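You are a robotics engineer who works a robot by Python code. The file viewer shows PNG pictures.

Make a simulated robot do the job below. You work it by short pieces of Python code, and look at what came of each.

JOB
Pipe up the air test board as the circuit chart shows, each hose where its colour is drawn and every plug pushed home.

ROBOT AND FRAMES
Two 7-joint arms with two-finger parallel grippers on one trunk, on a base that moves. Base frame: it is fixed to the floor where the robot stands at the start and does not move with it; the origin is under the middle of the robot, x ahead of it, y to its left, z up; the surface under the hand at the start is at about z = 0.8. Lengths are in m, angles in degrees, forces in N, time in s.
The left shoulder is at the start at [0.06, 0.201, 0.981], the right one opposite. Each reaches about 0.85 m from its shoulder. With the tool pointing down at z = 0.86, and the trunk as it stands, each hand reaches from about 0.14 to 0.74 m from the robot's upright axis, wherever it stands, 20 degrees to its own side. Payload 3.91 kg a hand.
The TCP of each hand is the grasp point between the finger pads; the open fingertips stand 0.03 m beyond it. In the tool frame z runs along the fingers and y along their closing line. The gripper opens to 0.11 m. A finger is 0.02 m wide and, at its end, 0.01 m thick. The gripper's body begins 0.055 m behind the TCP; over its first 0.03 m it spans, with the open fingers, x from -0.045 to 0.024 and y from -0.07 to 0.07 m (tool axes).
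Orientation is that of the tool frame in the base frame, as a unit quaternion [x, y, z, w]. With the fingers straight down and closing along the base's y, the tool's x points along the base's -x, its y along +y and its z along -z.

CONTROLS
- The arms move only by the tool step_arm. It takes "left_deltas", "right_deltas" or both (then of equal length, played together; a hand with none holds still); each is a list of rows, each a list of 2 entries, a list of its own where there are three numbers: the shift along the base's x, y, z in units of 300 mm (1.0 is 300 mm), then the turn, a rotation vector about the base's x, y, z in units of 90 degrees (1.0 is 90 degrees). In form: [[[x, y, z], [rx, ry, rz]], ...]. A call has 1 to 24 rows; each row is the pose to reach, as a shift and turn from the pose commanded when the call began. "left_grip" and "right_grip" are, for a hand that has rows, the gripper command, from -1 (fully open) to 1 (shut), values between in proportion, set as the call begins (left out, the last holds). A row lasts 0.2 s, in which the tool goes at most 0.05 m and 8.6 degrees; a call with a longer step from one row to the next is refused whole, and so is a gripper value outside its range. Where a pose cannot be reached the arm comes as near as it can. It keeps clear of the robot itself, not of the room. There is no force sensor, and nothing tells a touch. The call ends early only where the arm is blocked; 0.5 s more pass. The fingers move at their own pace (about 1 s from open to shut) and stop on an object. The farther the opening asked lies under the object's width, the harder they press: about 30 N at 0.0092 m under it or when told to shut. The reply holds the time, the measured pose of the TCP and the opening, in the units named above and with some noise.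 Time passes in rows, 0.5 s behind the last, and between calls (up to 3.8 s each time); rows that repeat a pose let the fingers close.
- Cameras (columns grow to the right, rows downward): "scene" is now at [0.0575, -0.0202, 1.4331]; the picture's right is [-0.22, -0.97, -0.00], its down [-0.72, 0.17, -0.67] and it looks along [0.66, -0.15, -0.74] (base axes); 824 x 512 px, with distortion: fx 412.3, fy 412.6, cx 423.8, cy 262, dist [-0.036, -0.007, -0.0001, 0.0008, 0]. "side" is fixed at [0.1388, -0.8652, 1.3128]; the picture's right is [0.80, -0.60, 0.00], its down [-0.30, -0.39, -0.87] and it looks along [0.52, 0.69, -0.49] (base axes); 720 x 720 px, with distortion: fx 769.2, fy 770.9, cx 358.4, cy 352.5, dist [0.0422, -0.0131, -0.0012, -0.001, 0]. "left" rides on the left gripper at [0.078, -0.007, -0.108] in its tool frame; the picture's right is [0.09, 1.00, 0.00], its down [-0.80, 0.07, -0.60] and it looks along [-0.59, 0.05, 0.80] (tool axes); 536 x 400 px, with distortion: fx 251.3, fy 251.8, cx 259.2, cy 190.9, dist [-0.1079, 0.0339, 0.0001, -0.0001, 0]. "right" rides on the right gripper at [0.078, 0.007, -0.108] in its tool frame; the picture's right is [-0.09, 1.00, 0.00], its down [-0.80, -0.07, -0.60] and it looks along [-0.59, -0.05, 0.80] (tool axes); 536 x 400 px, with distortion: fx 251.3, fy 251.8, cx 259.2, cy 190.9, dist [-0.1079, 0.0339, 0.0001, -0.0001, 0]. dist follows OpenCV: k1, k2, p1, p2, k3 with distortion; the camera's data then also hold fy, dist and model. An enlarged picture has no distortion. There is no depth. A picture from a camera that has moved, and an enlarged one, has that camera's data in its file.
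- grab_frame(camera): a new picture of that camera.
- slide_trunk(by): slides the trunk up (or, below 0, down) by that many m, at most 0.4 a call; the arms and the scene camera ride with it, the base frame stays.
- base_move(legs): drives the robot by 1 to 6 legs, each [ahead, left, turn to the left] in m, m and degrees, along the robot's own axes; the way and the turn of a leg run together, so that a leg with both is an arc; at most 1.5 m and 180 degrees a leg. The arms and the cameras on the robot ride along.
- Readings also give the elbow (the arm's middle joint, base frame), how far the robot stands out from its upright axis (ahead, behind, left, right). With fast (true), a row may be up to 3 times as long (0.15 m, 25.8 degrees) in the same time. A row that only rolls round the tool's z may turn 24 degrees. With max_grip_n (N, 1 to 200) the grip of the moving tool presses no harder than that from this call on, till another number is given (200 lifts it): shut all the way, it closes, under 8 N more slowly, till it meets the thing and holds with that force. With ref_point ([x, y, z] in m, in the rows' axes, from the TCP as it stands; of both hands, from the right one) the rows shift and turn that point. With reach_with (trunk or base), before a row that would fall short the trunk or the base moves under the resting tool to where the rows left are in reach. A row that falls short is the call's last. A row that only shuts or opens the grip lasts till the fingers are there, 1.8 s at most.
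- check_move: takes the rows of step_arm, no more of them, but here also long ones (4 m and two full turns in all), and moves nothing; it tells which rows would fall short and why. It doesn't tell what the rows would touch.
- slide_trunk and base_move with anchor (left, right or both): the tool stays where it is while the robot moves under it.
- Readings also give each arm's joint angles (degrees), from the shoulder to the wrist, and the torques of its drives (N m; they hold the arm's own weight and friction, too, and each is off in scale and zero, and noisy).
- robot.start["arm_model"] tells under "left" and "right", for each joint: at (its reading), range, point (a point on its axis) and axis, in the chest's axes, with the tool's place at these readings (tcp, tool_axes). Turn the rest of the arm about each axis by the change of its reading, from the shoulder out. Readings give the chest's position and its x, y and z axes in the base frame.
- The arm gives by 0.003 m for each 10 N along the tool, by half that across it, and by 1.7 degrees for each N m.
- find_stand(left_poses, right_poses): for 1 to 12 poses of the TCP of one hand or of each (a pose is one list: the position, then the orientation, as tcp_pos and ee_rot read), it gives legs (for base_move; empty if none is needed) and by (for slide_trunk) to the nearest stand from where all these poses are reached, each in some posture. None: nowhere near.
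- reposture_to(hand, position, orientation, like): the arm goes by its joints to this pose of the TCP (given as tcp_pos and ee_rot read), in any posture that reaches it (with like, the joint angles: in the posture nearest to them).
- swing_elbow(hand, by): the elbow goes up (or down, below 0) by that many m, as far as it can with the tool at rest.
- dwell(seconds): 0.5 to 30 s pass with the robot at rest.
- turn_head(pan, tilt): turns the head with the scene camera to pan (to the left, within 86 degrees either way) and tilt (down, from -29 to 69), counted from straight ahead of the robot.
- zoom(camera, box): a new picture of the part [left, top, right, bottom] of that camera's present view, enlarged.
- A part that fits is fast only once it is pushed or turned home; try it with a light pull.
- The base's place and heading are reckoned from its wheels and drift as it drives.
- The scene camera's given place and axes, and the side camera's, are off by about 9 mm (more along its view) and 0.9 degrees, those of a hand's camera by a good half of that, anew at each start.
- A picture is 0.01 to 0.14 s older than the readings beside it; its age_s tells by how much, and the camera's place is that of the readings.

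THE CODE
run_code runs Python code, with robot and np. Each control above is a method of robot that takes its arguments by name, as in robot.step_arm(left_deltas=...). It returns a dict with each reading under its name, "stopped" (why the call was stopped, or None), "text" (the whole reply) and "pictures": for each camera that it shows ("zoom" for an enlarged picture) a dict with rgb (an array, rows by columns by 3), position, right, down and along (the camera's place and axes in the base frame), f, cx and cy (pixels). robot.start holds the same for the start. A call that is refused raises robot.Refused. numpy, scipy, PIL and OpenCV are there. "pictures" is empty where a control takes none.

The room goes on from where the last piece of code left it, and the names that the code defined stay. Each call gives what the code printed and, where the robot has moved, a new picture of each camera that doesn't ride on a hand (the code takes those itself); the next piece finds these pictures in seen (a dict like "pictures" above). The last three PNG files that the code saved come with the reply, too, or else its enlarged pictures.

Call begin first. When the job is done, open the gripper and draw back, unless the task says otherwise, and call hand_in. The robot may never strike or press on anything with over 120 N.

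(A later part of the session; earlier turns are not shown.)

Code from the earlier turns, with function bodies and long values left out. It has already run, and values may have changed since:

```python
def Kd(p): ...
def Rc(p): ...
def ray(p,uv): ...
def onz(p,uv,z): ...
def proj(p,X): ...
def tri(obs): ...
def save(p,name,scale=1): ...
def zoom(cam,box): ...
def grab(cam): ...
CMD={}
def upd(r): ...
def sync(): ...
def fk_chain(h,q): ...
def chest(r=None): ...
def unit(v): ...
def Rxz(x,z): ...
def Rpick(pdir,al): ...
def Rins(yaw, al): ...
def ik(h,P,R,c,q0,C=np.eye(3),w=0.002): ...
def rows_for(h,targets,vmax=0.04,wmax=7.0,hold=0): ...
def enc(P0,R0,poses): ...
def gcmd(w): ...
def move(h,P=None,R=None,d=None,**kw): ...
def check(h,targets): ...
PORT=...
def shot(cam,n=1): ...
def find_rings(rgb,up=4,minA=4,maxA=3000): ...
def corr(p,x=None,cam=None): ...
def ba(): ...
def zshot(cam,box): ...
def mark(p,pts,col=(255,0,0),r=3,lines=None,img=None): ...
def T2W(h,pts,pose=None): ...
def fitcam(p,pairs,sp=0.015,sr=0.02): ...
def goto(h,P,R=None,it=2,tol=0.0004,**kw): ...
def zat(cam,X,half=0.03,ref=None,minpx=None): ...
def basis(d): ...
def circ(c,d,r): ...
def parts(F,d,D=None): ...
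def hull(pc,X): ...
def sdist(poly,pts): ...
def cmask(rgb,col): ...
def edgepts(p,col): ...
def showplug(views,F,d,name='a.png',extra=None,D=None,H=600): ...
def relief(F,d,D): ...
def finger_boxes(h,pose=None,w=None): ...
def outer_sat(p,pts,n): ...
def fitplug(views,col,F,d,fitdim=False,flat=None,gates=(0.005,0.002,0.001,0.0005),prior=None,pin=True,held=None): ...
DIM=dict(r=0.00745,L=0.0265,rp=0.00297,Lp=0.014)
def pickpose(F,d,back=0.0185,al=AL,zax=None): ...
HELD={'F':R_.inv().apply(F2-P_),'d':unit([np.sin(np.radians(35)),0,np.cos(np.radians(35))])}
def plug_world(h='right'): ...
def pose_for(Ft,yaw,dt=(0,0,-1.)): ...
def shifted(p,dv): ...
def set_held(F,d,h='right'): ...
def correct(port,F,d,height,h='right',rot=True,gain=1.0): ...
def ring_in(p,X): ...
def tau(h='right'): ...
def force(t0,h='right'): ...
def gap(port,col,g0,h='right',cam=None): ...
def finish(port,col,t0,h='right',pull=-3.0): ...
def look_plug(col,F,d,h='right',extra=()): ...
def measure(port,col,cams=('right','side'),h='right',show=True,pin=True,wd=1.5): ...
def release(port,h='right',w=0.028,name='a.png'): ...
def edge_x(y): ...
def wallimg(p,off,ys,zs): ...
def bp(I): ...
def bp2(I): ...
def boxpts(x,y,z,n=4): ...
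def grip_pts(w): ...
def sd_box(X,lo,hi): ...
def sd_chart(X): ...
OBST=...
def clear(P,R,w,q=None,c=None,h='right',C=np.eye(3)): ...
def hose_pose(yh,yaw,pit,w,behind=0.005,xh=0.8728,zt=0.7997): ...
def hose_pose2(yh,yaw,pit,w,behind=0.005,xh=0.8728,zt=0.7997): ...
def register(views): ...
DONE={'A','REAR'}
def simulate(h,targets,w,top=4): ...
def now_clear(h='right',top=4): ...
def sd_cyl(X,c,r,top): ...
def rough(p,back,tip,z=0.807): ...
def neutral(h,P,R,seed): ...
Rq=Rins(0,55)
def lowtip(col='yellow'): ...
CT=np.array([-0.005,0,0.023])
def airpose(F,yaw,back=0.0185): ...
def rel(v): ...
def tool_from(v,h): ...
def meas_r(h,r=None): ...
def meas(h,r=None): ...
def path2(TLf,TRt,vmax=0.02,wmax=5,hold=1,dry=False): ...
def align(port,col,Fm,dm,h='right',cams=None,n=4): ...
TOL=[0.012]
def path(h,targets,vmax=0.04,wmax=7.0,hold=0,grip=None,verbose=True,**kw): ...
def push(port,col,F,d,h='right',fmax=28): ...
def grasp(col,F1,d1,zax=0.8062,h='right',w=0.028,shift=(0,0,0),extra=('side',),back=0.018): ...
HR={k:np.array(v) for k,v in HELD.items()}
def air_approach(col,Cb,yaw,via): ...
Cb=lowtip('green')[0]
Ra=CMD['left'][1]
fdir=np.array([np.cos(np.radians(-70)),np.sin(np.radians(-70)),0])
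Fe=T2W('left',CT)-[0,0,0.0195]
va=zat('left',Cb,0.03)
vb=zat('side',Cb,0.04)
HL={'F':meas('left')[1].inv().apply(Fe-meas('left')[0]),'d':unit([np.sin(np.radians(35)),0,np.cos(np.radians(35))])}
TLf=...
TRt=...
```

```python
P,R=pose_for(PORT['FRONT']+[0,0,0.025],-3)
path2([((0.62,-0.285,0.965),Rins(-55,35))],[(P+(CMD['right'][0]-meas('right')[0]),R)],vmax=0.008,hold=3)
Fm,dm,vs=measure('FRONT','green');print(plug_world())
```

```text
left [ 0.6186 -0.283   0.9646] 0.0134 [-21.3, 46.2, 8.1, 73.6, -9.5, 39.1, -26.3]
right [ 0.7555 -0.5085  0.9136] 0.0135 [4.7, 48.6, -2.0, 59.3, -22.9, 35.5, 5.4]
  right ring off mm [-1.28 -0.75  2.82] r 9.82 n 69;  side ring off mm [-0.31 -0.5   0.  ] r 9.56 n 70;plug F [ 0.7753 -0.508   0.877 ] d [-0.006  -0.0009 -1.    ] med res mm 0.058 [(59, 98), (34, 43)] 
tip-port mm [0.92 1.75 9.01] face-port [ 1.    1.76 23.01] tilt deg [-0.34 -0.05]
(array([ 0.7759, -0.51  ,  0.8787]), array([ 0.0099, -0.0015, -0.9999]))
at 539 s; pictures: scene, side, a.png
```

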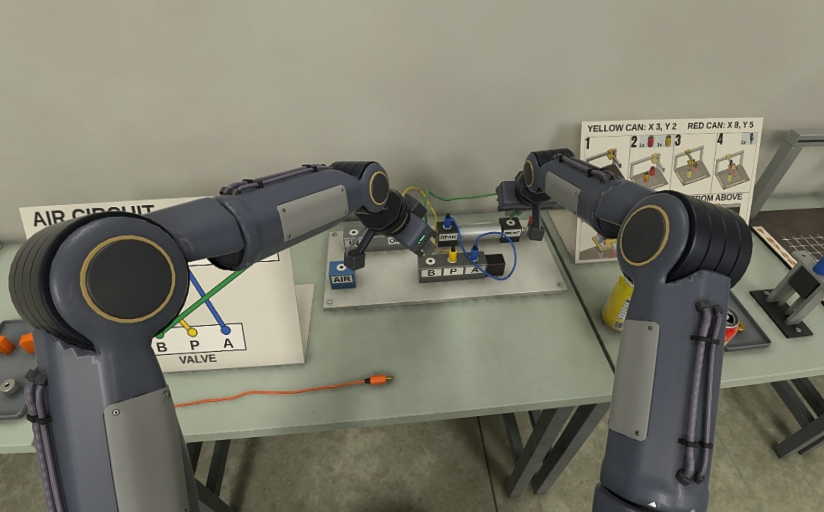

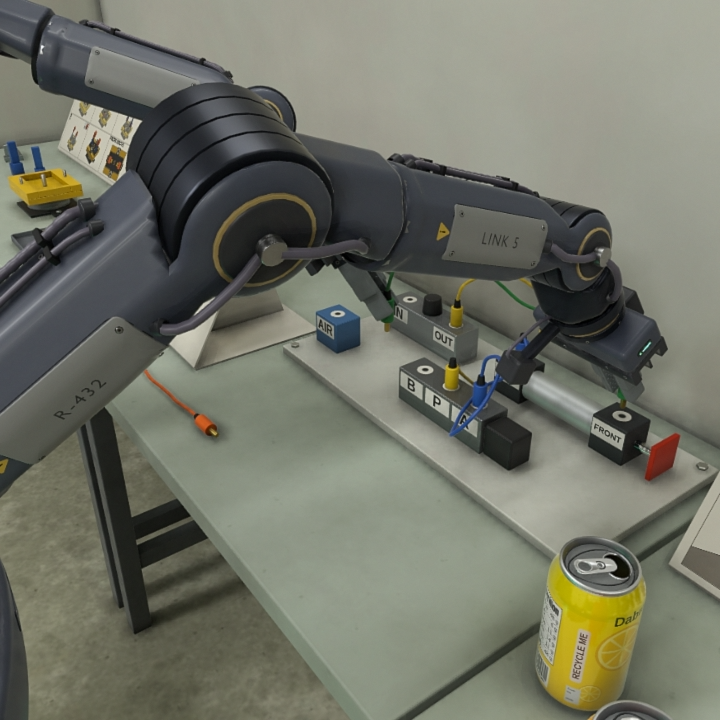

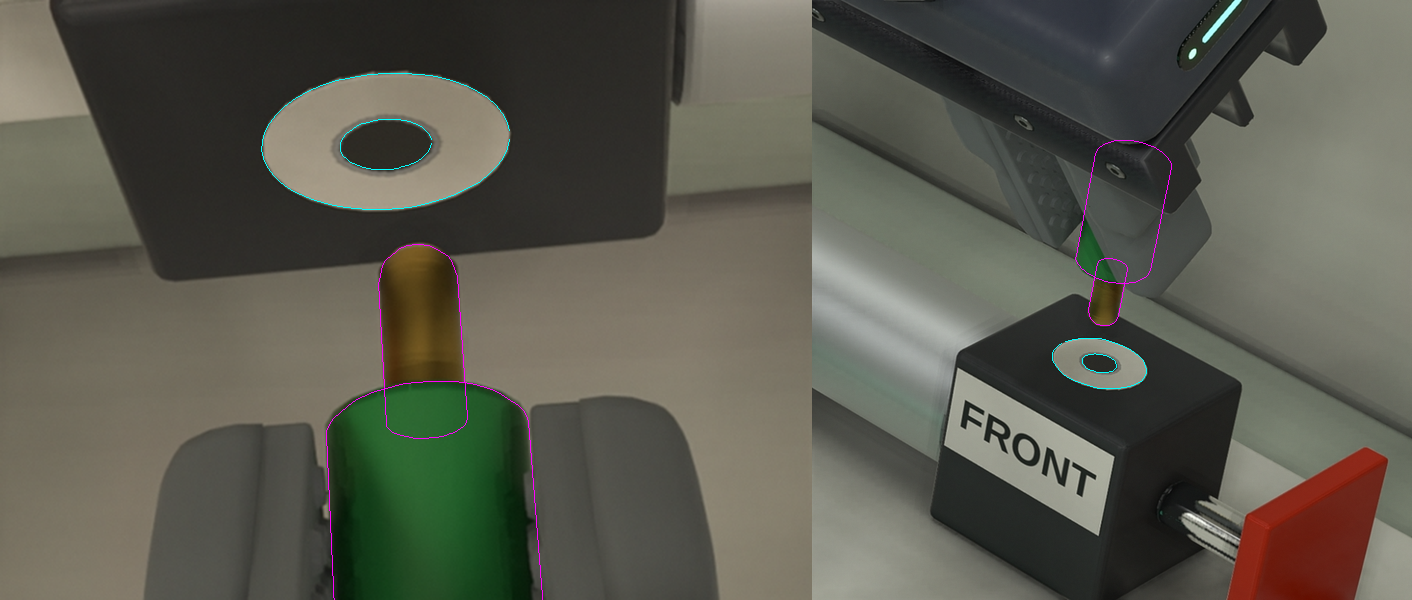

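```python
Fm,dm=align('FRONT','green',Fm,dm)
e=Fm+DIM['Lp']*dm-PORT['FRONT']
if np.linalg.norm(e[:2])<0.001:
    ok,t0,v=push('FRONT','green',Fm,dm)
    showplug([v,zat('side',PORT['FRONT']+[0,0,0.01],0.03)],None,None,'b.png');print(ok)
```

```text
right ring off mm [-1.19  0.81  2.66] r 9.81 n 64;  side ring off mm [-0.35 -0.57  0.  ] r 9.57 n 64;plug F [ 0.7731 -0.5097  0.8735] d [ 0.0018  0.0045 -1.    ] med res mm 0.046 [(51, 97), (30, 44)] 
tip-port mm [-1.22  0.11  5.49] face-port [-1.25  0.05 19.49] tilt deg [0.1  0.26]
  right ring off mm [-1.01  0.25  2.12] r 9.76 n 61;  side ring off mm [-0.33 -0.52  0.  ] r 9.57 n 62;plug F [ 0.7741 -0.5096  0.8715] d [ 0.0154  0.0326 -0.9993] med res mm 0.058 [(72, 96), (31, 46)] 
tip-port mm [-0.01  0.59  3.48] face-port [-0.23  0.13 17.47] tilt deg [0.88 1.87]
gap 8.47 61 force [ 0.3 -0.4  3.1] lag [ 0.4 -0.   1.7] z 0.9014
gap 5.74 62 force [ 2.2 -0.   3.8] lag [ 1.5 -0.2  1.3] z 0.899
gap 8.53 60 force [1.6 0.4 4.9] lag [ 1.  -0.8  2.7] z 0.8984
gap 6.16 55 force [1.7 0.4 4. ] lag [-0.  -0.9  2.7] z 0.8964
gap 5.42 55 force [0.4 0.4 6.8] lag [-0.3 -0.2  3. ] z 0.8947
gap 3.45 52 force [ 2.9 -0.1  8.3] lag [ 1.1 -1.   5.3] z 0.895
gap 3.41 51 force [2.9 0.2 9.6] lag [ 0.3 -0.7  5.5] z 0.8932
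gap 3.37 48 force [-0.3 -0.1 13.1] lag [ 0.2 -0.5  8.7] z 0.8943
gap 1.2 48 force [ 2.1 -0.1 12.8] lag [ 0.9 -0.2  9. ] z 0.8927
gap -0.52 31 force [ 2.7 -0.4 11.4] lag [0.8 0.4 7.6] z 0.8893
gap -0.32 30 force [ 3.1 -0.3 14.1] lag [-0.5 -0.3  9.8] z 0.8895
gap -0.29 30 force [-0.8  0.3 16.8] lag [-0.4 -0.3 11.8] z 0.8894
True
at 550 s; pictures: scene, side, a.png, b.png
```

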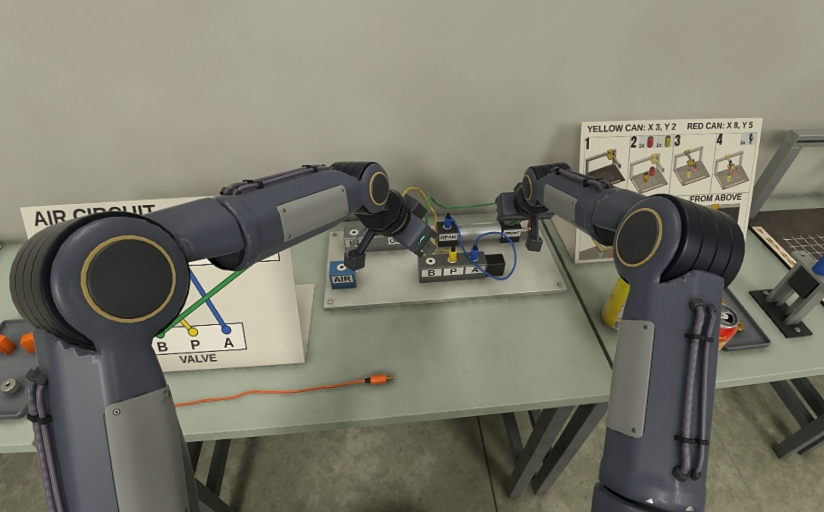

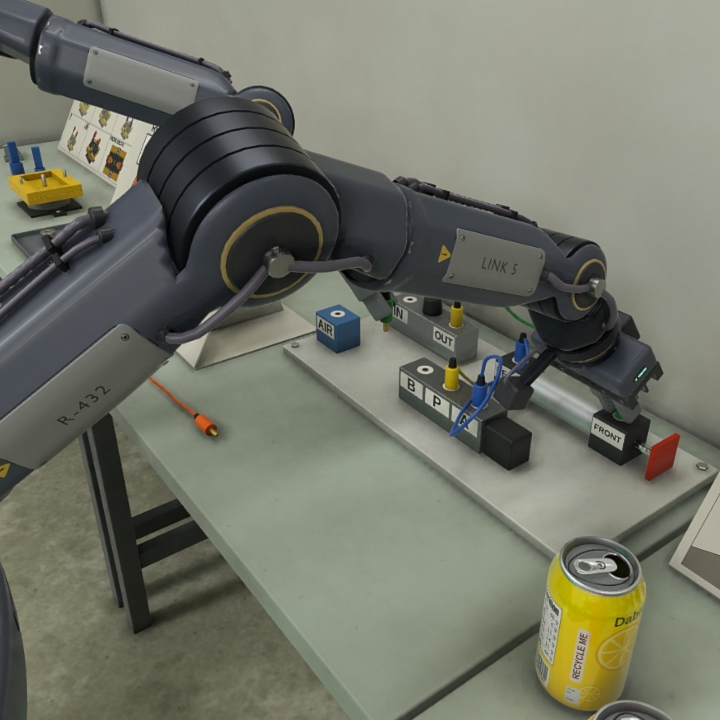

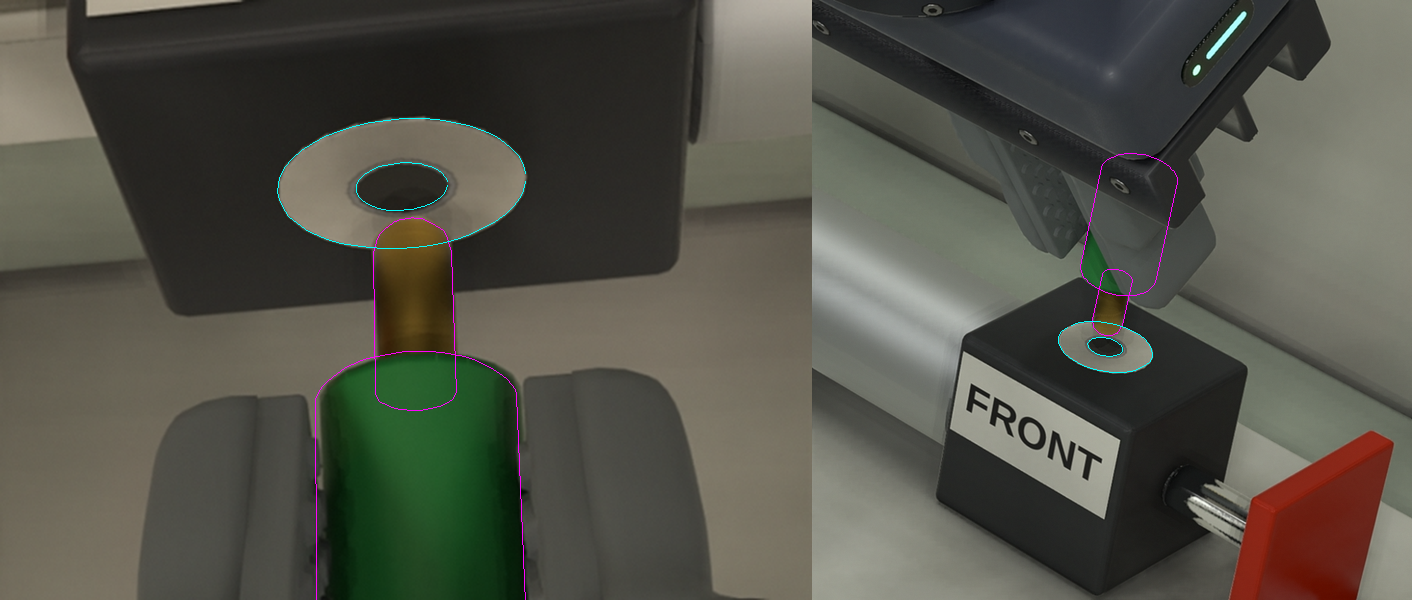

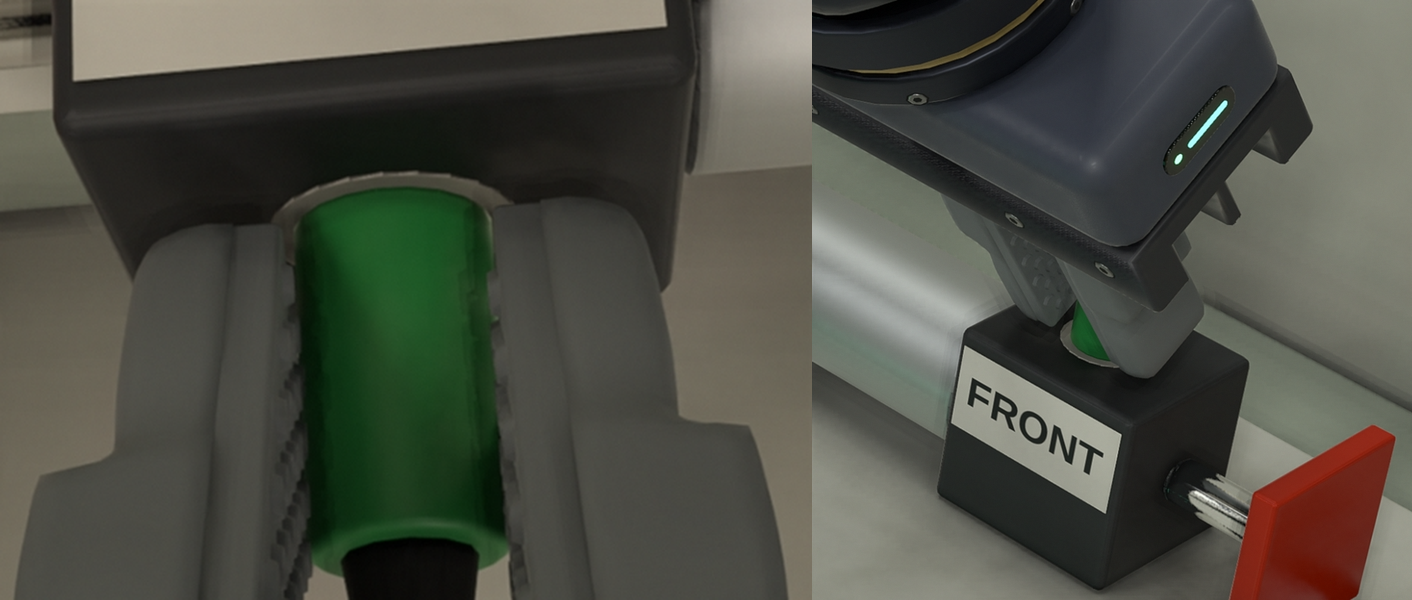

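```python
g,v=finish('FRONT','green',t0);TOL[0]=0.012
if g<0.0008:
    release('FRONT');DONE.add('FRONT')
    T=[((0.62,-0.53,1.08),Rins(0,25)),((0.48,-0.56,1.22),Rins(0,20))]
    simulate('right',T,0.028);path('right',T,vmax=0.03)
    HELD.update({k:np.array(v_) for k,v_ in HL.items()})
    P2,R2=pose_for(PORT['B']+[0,0,0.0],-30);simulate('left',[(P2+[0,0,0.06],R2),(P2,R2)],0.026,6)
```

```text
pull [2.5 0.4 2.2] rise mm 0.2
pull [ 2.4 -0.7  0.8] rise mm 0.25
pull [ 6.7 -0.1 -1.7] rise mm 0.27
pull [ 5.9 -0.1 -1.3] rise mm 0.21
pull [ 6.  -0.9 -2.6] rise mm 0.23
gap under pull -0.29
right [ 0.7551 -0.5099  0.889 ] err mm [ 0.3 -0.2  0.5] deg 0.57 w 0.0275 q [5.1, 50.0, -2.9, 60.8, -23.2, 32.5, 5.8]
right [ 0.7365 -0.5093  0.9124] err mm [-1.2 -0.5 -0.6] deg 0.58 w 0.0275 q [4.0, 45.3, -3.4, 65.4, -23.4, 32.9, 6.4]
right [ 0.7151 -0.5087  0.9961] err mm [ 0.3 -1.2  0.3] deg 0.47 w 0.0275 q [1.3, 36.8, -2.7, 65.1, -22.6, 42.2, 5.4]
end q [  0.   6.   1.  61. -19.  92.  -7.] [(('body', 'chart2'), 62), (('fing', 'chart2'), 86), (('fing', 'blue'), 90), (('body', 'blue'), 114)]
right [ 0.4791 -0.5615  1.2184] err mm [-0.9 -1.5 -1.6] deg 0.43 w 0.0275 q [-0.4, 5.5, 0.3, 61.2, -19.4, 91.8, -7.5]
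end q [-34.  59. -11.  69. -13.  28.   5.] [(('fing', 'valve'), 4), (('fing', 'yellow'), 13), (('fing', 'board'), 48), (('fing', 'blue'), 55), (('body', 'blue'), 60), (('body', 'yellow'), 67)]
at 563 s; pictures: scene, side, a.png
```

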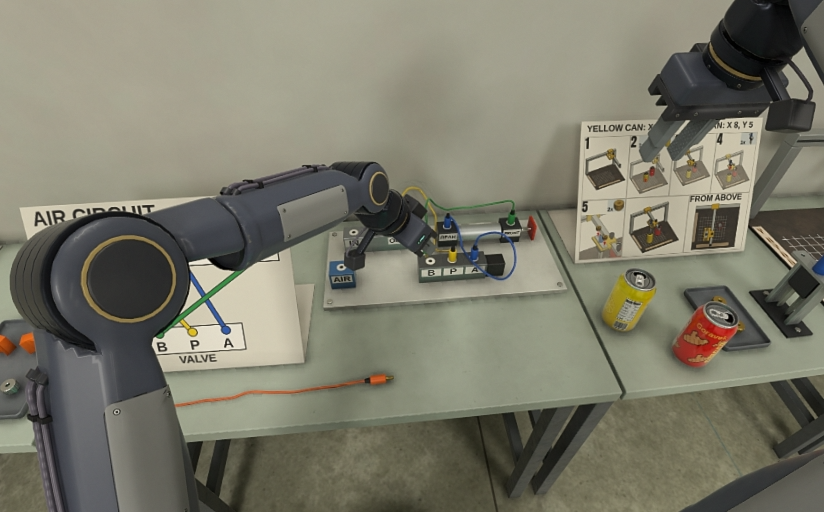

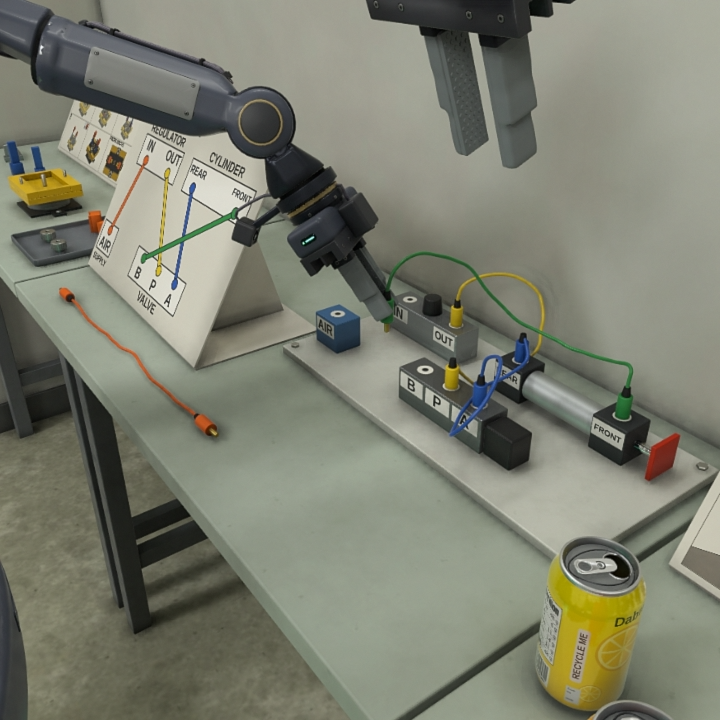

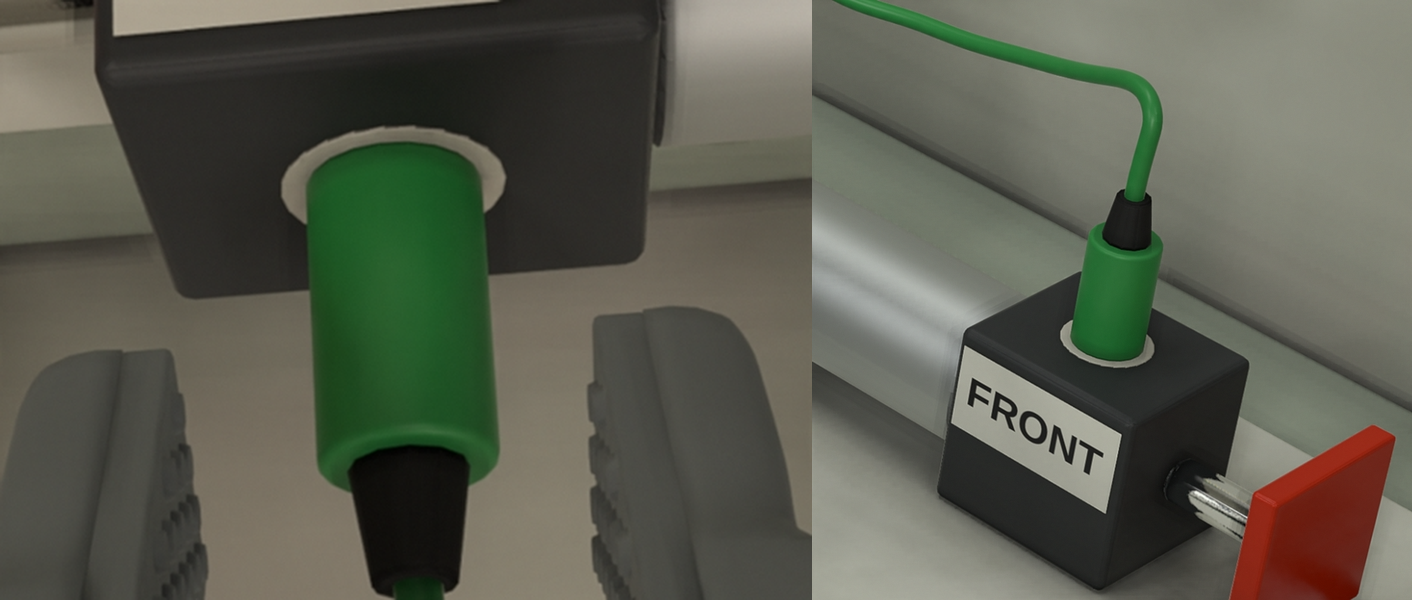

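```python
P2,R2=pose_for(PORT['B']+[0,0,0.025],-30)
off=CMD['left'][0]-meas('left')[0]
path('left',[(P2+off+[0,0,0.035],R2)],vmax=0.012,wmax=4);move('left',P2+off,R2,vmax=0.008,hold=3)
Fm,dm,vs=measure('B','green',('left','side'),'left');print(plug_world('left'))
```

```text
left [ 0.6616 -0.3038  0.9504] err mm [ 0.1  0.3 -0.9] deg 0.21 w 0.0134 q [-35.7, 54.2, -10.4, 65.3, -12.6, 36.1, 4.7]
left [ 0.6613 -0.3029  0.9156] err mm [-0.2  1.3 -0.8] deg 0.33 w 0.0134 q [-34.9, 56.3, -10.8, 68.1, -12.8, 31.1, 5.1]
  left ring off mm [ 3.05 -2.32 -0.42] r 9.49 n 72;  side ring off mm [-0.21 -0.83  0.  ] r 9.54 n 70;plug F [ 0.674  -0.3097  0.879 ] d [ 0.012   0.0196 -0.9997] med res mm 0.057 [(103, 88), (20, 37)] 
tip-port mm [-0.67  1.5   9.89] face-port [-0.84  1.23 23.89] tilt deg [0.69 1.12]
(array([ 0.6762, -0.3114,  0.88  ]), array([-0.0027,  0.0052, -1.    ]))
at 566 s; pictures: scene, side, a.png
```

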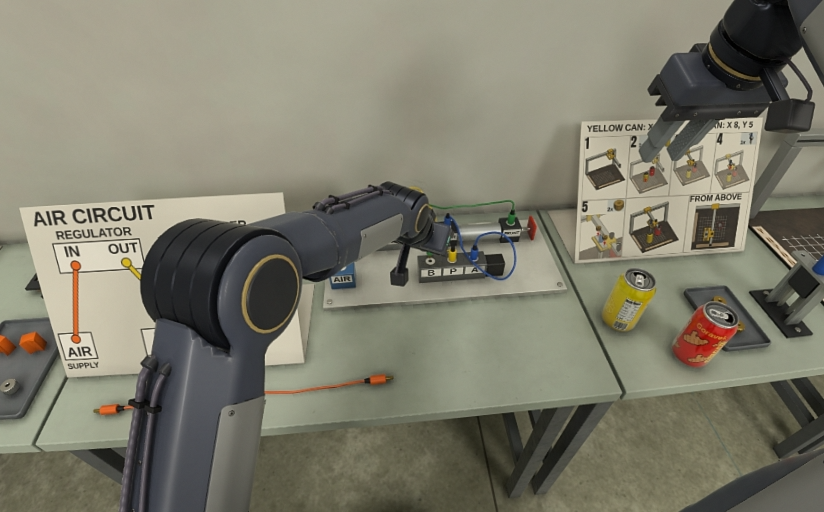

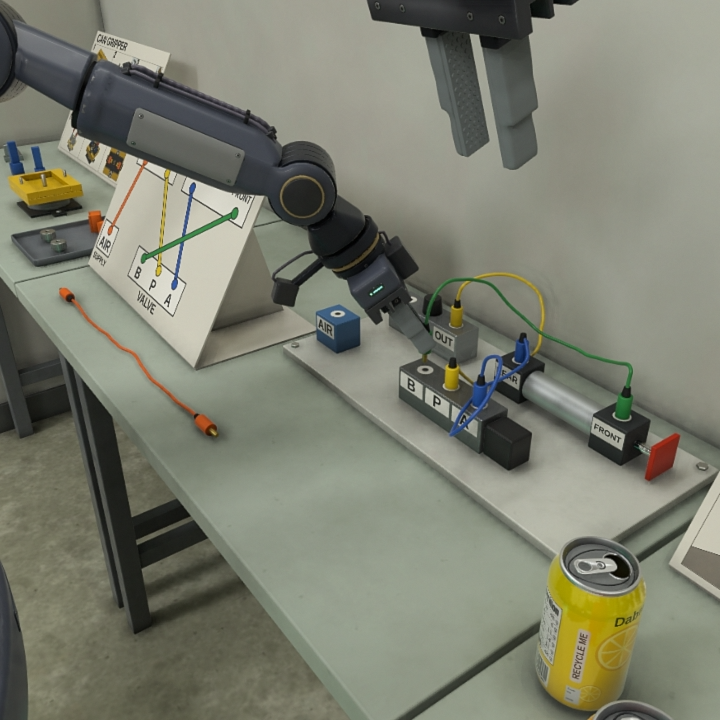

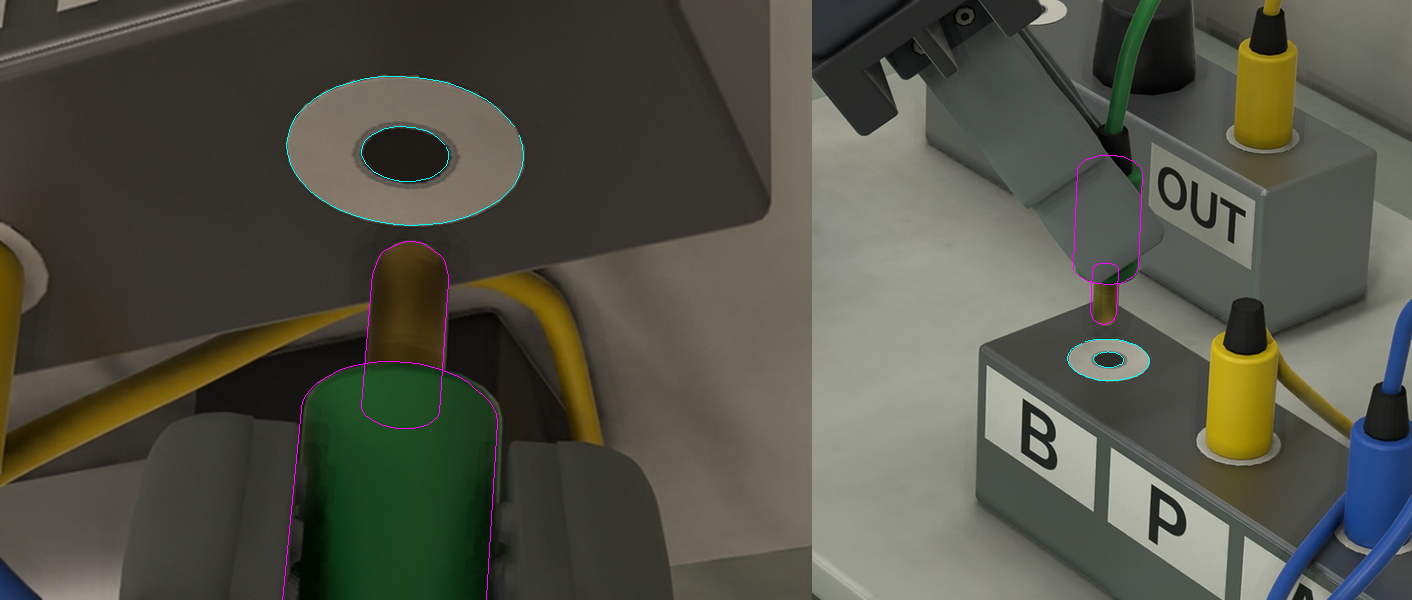

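```python
Fm,dm=align('B','green',Fm,dm,'left')
e=Fm+DIM['Lp']*dm-PORT['B']
if np.linalg.norm(e[:2])<0.001:
    ok,t0,v=push('B','green',Fm,dm,'left')
    showplug([v,zat('side',PORT['B']+[0,0,0.01],0.03)],None,None,'b.png');print(ok)
```

```text
left ring off mm [ 2.28 -1.86  0.39] r 9.57 n 65;  side ring off mm [-0.25 -0.85  0.  ] r 9.53 n 67;plug F [ 0.6753 -0.3105  0.8747] d [ 0.0131  0.0127 -0.9998] med res mm 0.059 [(109, 85), (25, 41)] 
tip-port mm [0.66 0.61 5.52] face-port [ 0.48  0.44 19.52] tilt deg [0.75 0.73]
  left ring off mm [ 1.66 -1.8  -0.31] r 9.5 n 65;  side ring off mm [-0.21 -0.86  0.  ] r 9.53 n 62;plug F [ 0.6746 -0.3115  0.8719] d [ 0.0112  0.0107 -0.9999] med res mm 0.076 [(121, 85), (27, 40)] 
tip-port mm [-0.06 -0.44  2.75] face-port [-0.22 -0.59 16.74] tilt deg [0.64 0.61]
gap 10.62 62 force [ 2.1 -2.5  1.6] lag [-1.6  1.8  0.9] z 0.904
gap 10.06 61 force [ 2.3 -2.8  2.6] lag [-0.4  2.2  2.5] z 0.9036
gap 8.69 61 force [ 2.9 -2.8  3.7] lag [-0.9  1.5  2.8] z 0.9019
gap 5.66 51 force [-0.8 -1.7  4.1] lag [-1.  1.  3.] z 0.9
gap 4.2 51 force [ 3.4 -3.4  4.2] lag [-0.5  2.   2.4] z 0.8975
gap 3.24 50 force [ 2.7 -1.5  7.1] lag [-0.7  2.3  3.2] z 0.8963
gap 3.02 47 force [ 3.6 -3.1  7.8] lag [-0.4  1.7  4.8] z 0.8959
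gap 2.45 46 force [ 0.5 -1.3 10.1] lag [0.3 2.9 6.9] z 0.896
gap -0.72 40 force [-0.9 -1.7  9.6] lag [-1.1  2.6  6.4] z 0.8935
gap -1.29 35 force [-0.  -0.8  9.6] lag [-0.6  0.5  7.2] z 0.8923
gap -1.74 37 force [ 4.6 -2.8 11.5] lag [0.  2.1 8.1] z 0.8912
gap -1.44 35 force [ 5.2 -3.5 13.9] lag [-0.9  0.9 10.8] z 0.8919
True
at 578 s; pictures: scene, side, a.png, b.png
```

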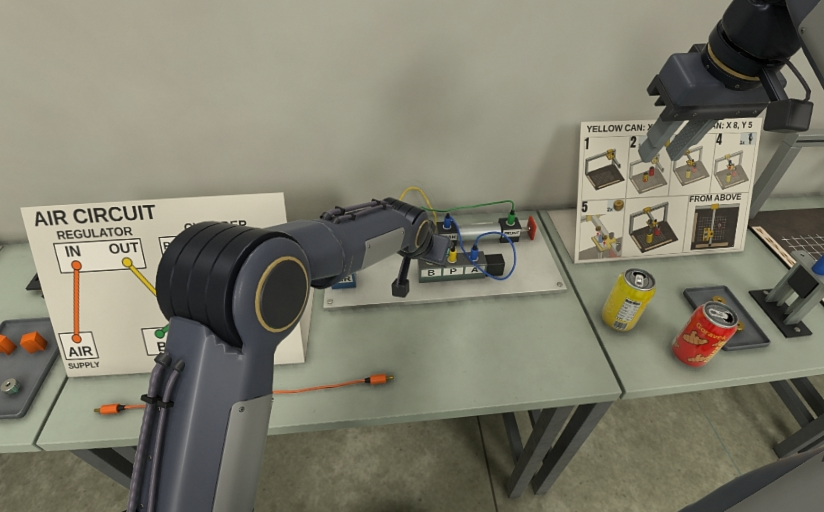

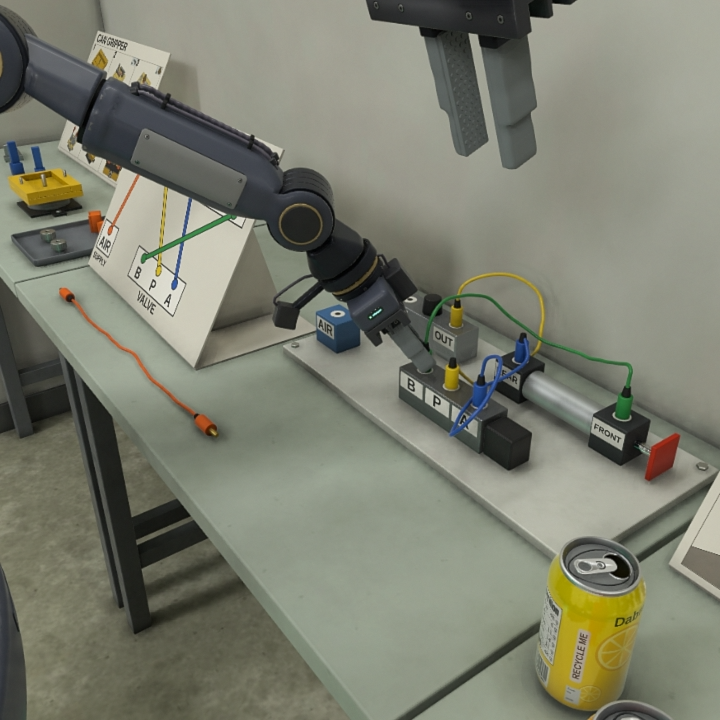

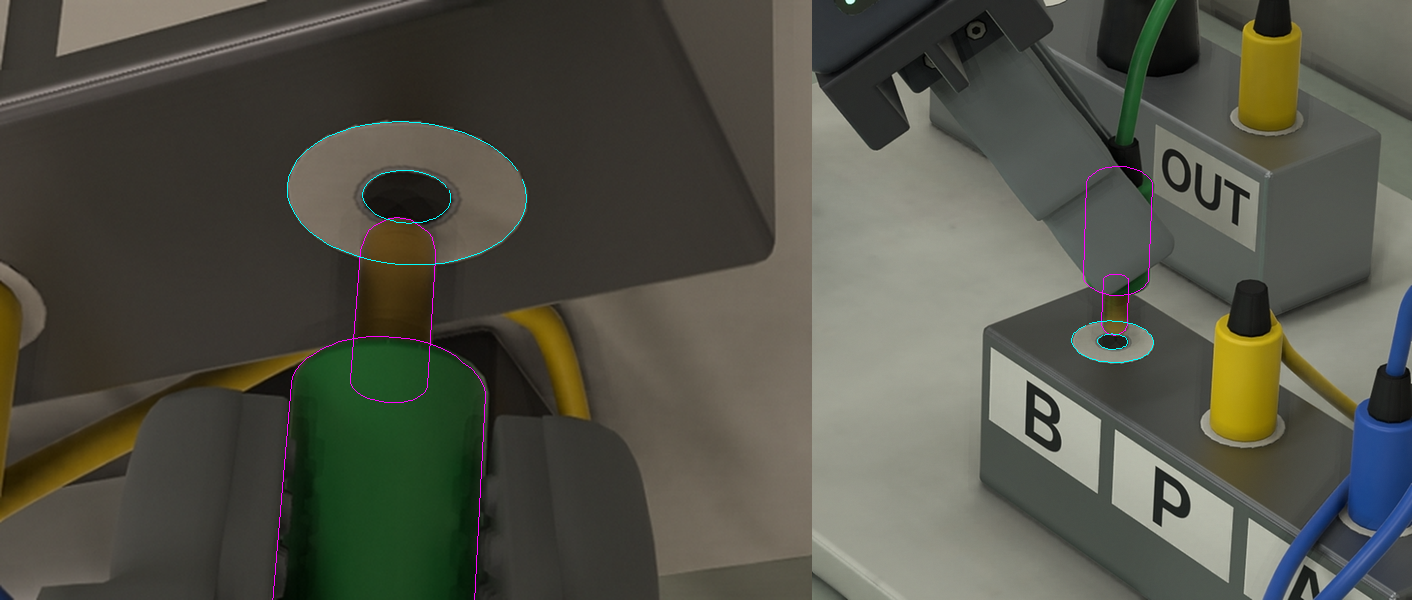

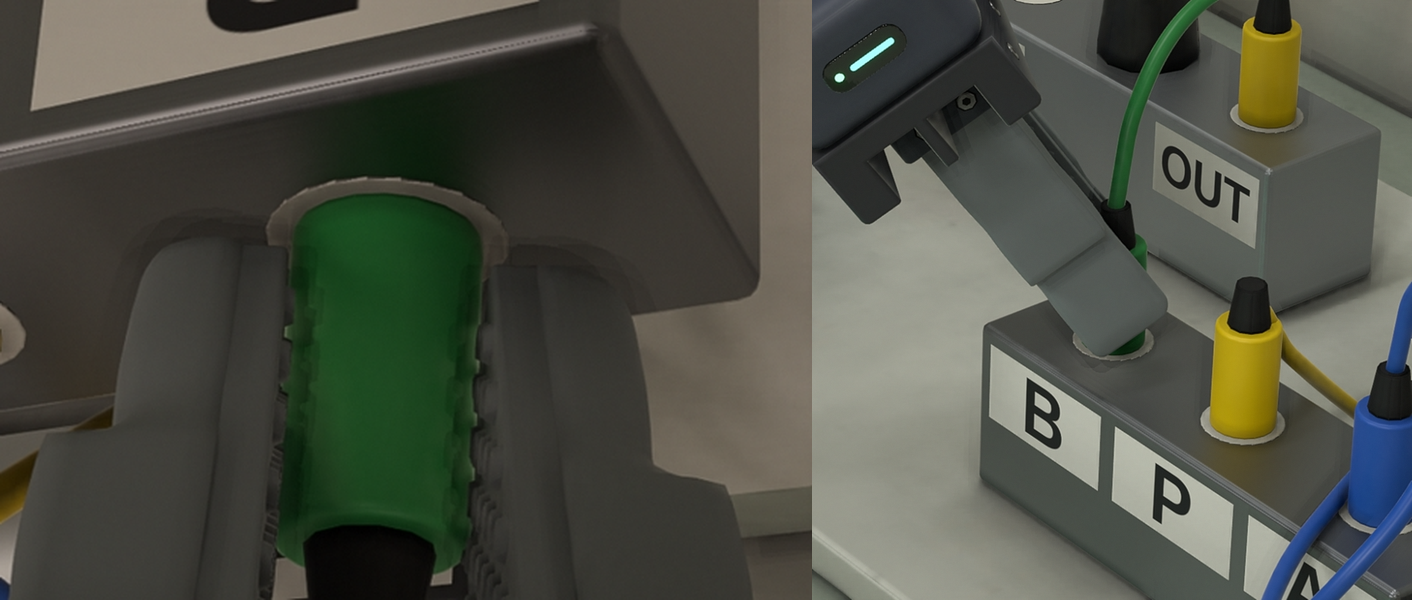

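```python
g,v=finish('B','green',t0,'left');TOL[0]=0.012
if g<0.0008:
    release('B','left',w=0.026);DONE.add('B')
    OBST['green']=lambda X:sd_box(X,(0.665,-0.36,0.8),(0.76,-0.30,0.955))
    T=[((0.52,-0.20,1.08),Rins(-25,30)),((0.40,-0.02,1.18),Rins(-10,15)),((0.38,0.22,1.20),Rins(0,10))]
    simulate('left',T,0.026);path('left',T,vmax=0.035)
    sdp=shot('side');Fo,do=rough(sdp,(196,416),(215,434))
    Fo,do,_=fitplug([zat('side',Fo,0.04),zat('scene',Fo,0.04)],'orange',Fo,do,flat=0.807,pin=False)
    Pp,Rp=pickpose(Fo,do,zax=0.807)
    T=[((0.46,-0.32,1.08),Rins(20,10)),(Pp+[-0.005,-0.03,0.15],Rp),(Pp+[0,0,0.045],Rp)]
    simulate('right',T+[(Pp,Rp)],0.03,6);check('right',T+[(Pp,Rp)])
```

```text
pull [-0.  -1.   2.8] rise mm -0.3
pull [ 1.  -3.1  1. ] rise mm 0.01
pull [ 3.1 -3.4 -0.4] rise mm -0.51
pull [ 2.  -1.1 -1. ] rise mm -0.45
pull [ 3.6 -3.3 -3.3] rise mm 0.48
gap under pull -1.27
left [ 0.6603 -0.3027  0.8916] err mm [-1.5  3.1  0.7] deg 0.17 w 0.0256 q [-34.3, 58.1, -11.0, 69.9, -13.0, 27.1, 5.4]
left [ 0.6454 -0.2951  0.9148] err mm [-1.4  2.  -0.7] deg 0.2 w 0.0256 q [-35.6, 53.6, -11.4, 73.5, -13.2, 28.1, 5.7]
left [ 0.6274 -0.2842  0.9987] err mm [0.5 1.4 0.5] deg 0.35 w 0.0256 q [-38.3, 44.9, -11.1, 72.8, -13.2, 37.9, 5.4]
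end q [-33.  -4. -42.  67. -21. 101. -18.] [(('fing', 'green'), 48), (('fing', 'blue'), 108), (('fing', 'yellow'), 110), (('body', 'chart'), 119)]
left [0.3794 0.223  1.1999] err mm [-0.6  3.  -0.1] deg 0.46 w 0.0256 q [-34.0, -4.5, -43.0, 67.6, -21.4, 100.7, -17.9]
plug F [ 0.4487 -0.2016  0.8071] d [ 0.0472 -0.9985 -0.0273] med res mm 0.082 [(84, 0), (66, 0)] 
end q [-45.  76.   2.  68. -46. 101. -26.] [(('body', 'table'), 19), (('body', 'chart'), 21), (('flange', 'chart'), 57), (('fore', 'chart'), 61), (('wrist', 'chart'), 63), (('flange', 'table'), 65)]
every row is in reach
at 592 s; pictures: scene, side, a.png
```

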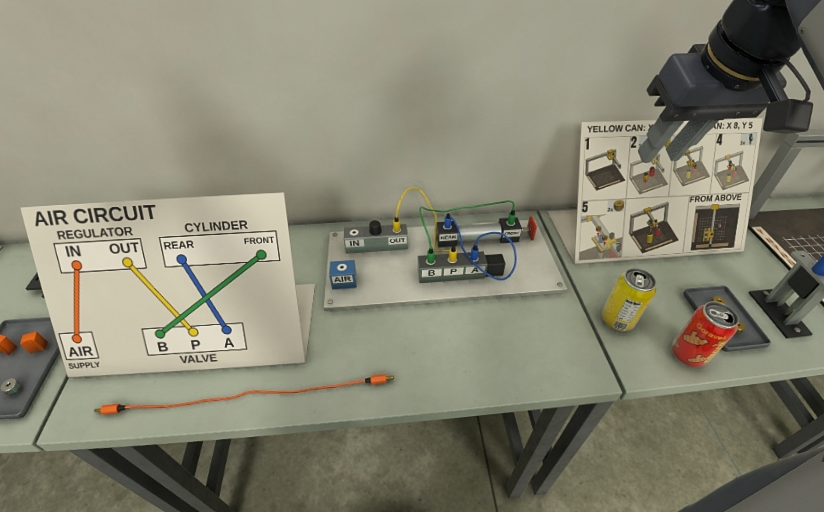

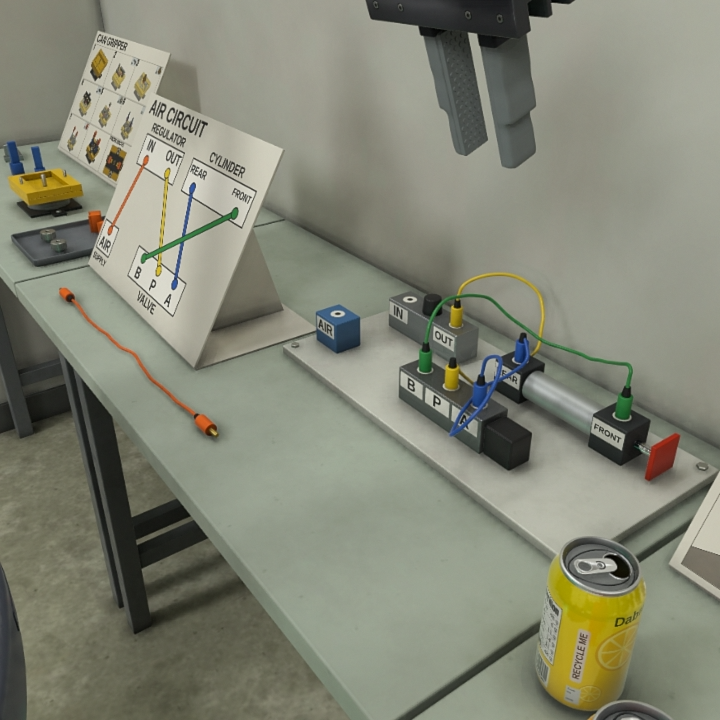

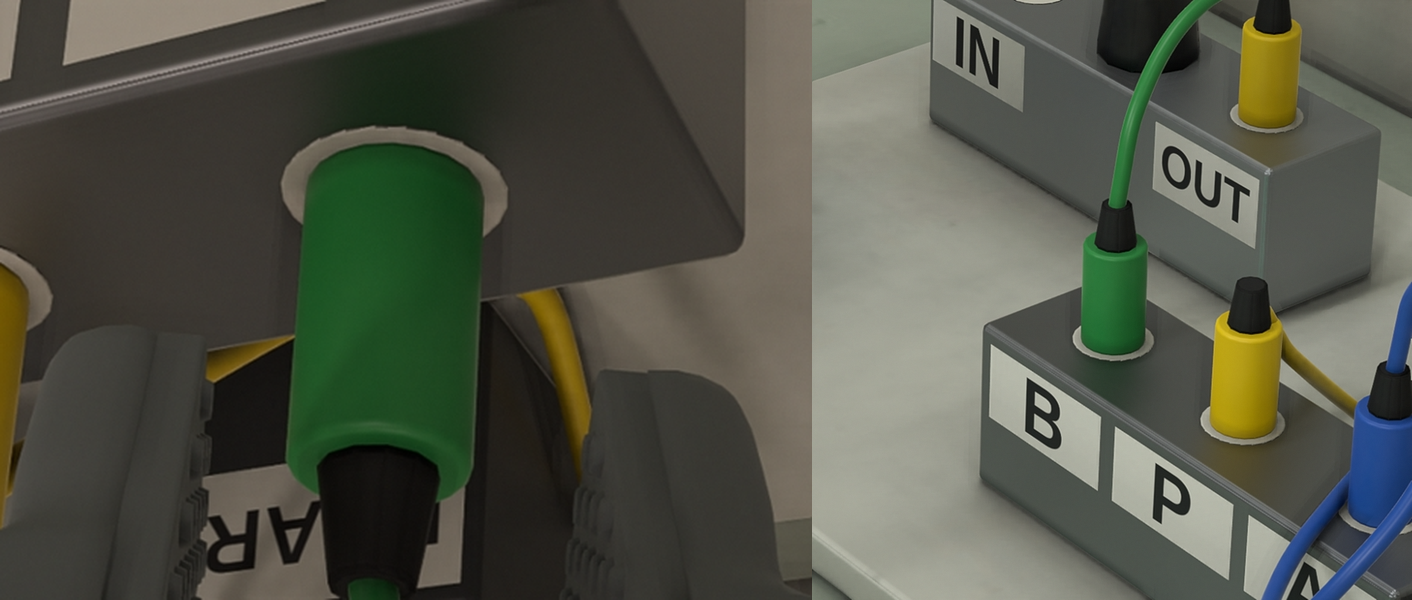

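```python
path('right',T[:2],vmax=0.03,grip=gcmd(0.03));now_clear()
goto('right',*T[2],vmax=0.02,hold=3,it=0);now_clear()
F1,d1=look_plug('orange',Fo,do,extra=['side'])
```

```text
right [ 0.4399 -0.197   0.9767] err mm [-2.2 -0.5  0.3] deg 0.31 w 0.0298 q [-48.7, 57.3, -0.1, 73.5, -45.9, 110.8, -35.3]
elbow [0.2742, -0.2698, 1.2255] [(('body', 'chart'), 106), (('flange', 'chart'), 139), (('fore', 'chart'), 142), (('wrist', 'chart'), 144)]
right at [ 0.4467 -0.1669  0.8702] err [-0.4 -0.4 -1.2] rot err [ 0.07 -0.12  0.42] w 0.0298 q [-49.8, 71.0, -3.8, 69.8, -42.0, 101.8, -30.0]
elbow [0.2944, -0.2142, 1.1699] [(('body', 'chart'), 42), (('body', 'table'), 63), (('wrist', 'chart'), 78), (('fore', 'chart'), 79)]
plug F [ 0.4505 -0.2025  0.8063] d [ 0.0026 -1.      0.0025] med res mm 0.037 [(221, 83)] 
in tool [-0.0318 -0.0017  0.066 ] [0.5758 0.052  0.8159]
at 601 s; pictures: scene, side, a.png
```

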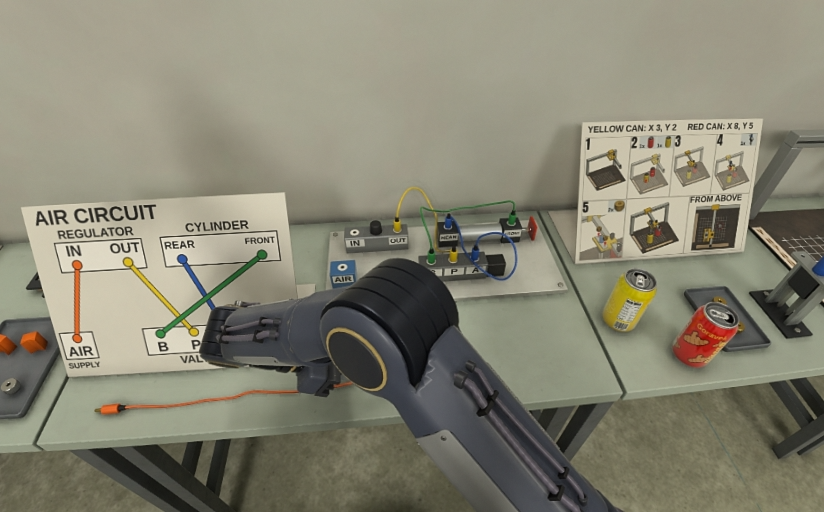

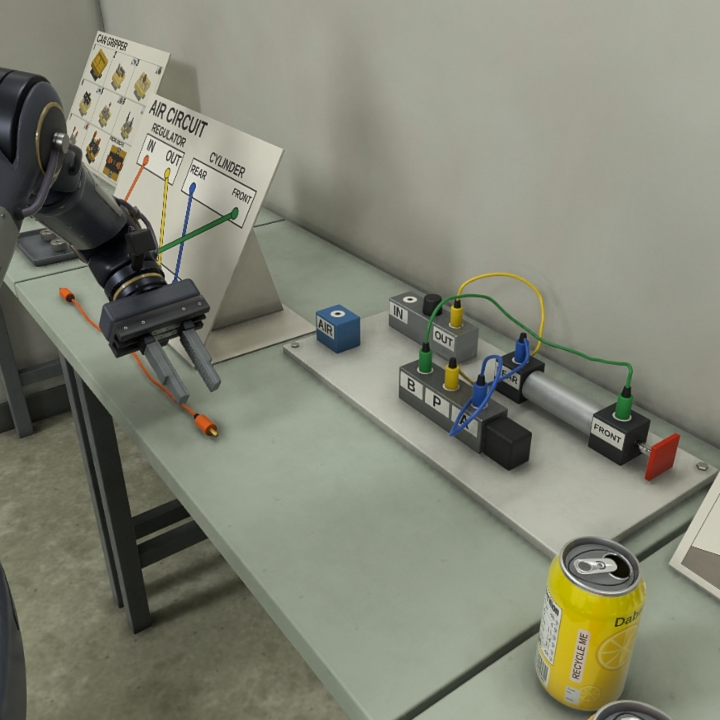

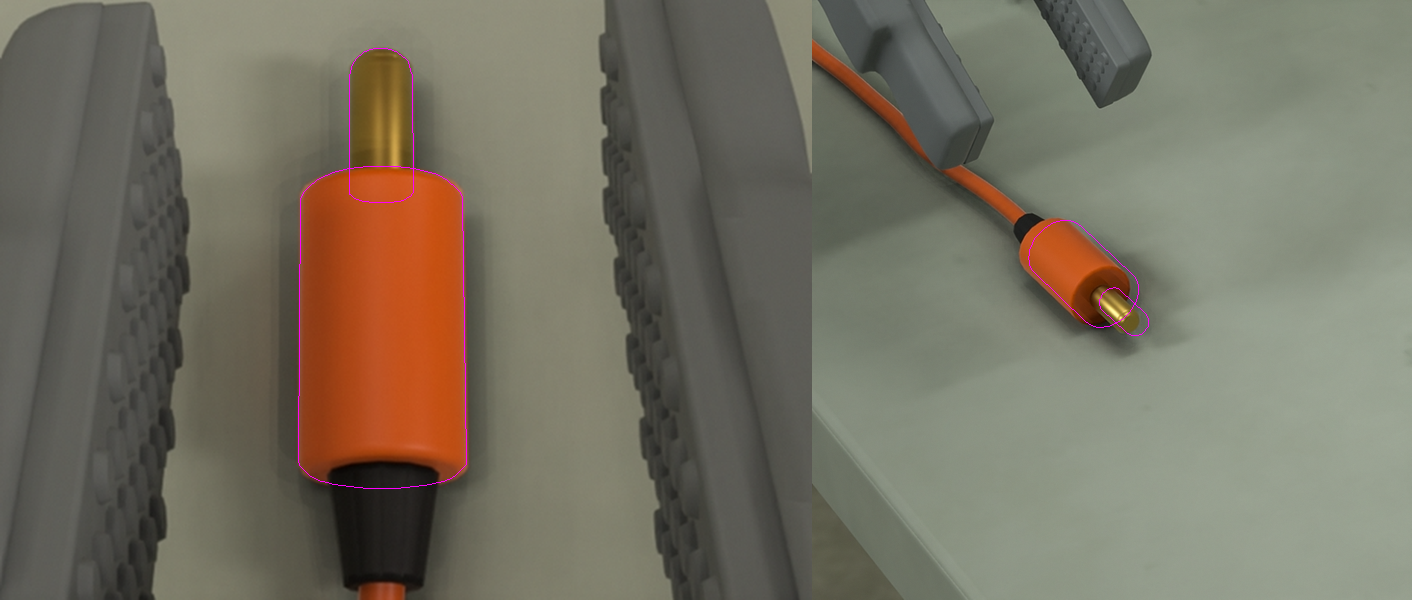

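```python
from PIL import Image
for c,n in (('scene','a.png'),('side','b.png'),('right','c.png')):
    p=shot(c);Image.fromarray(p['rgb']).save(n)
```

```text
at 601 s; pictures: a.png, b.png, c.png
```

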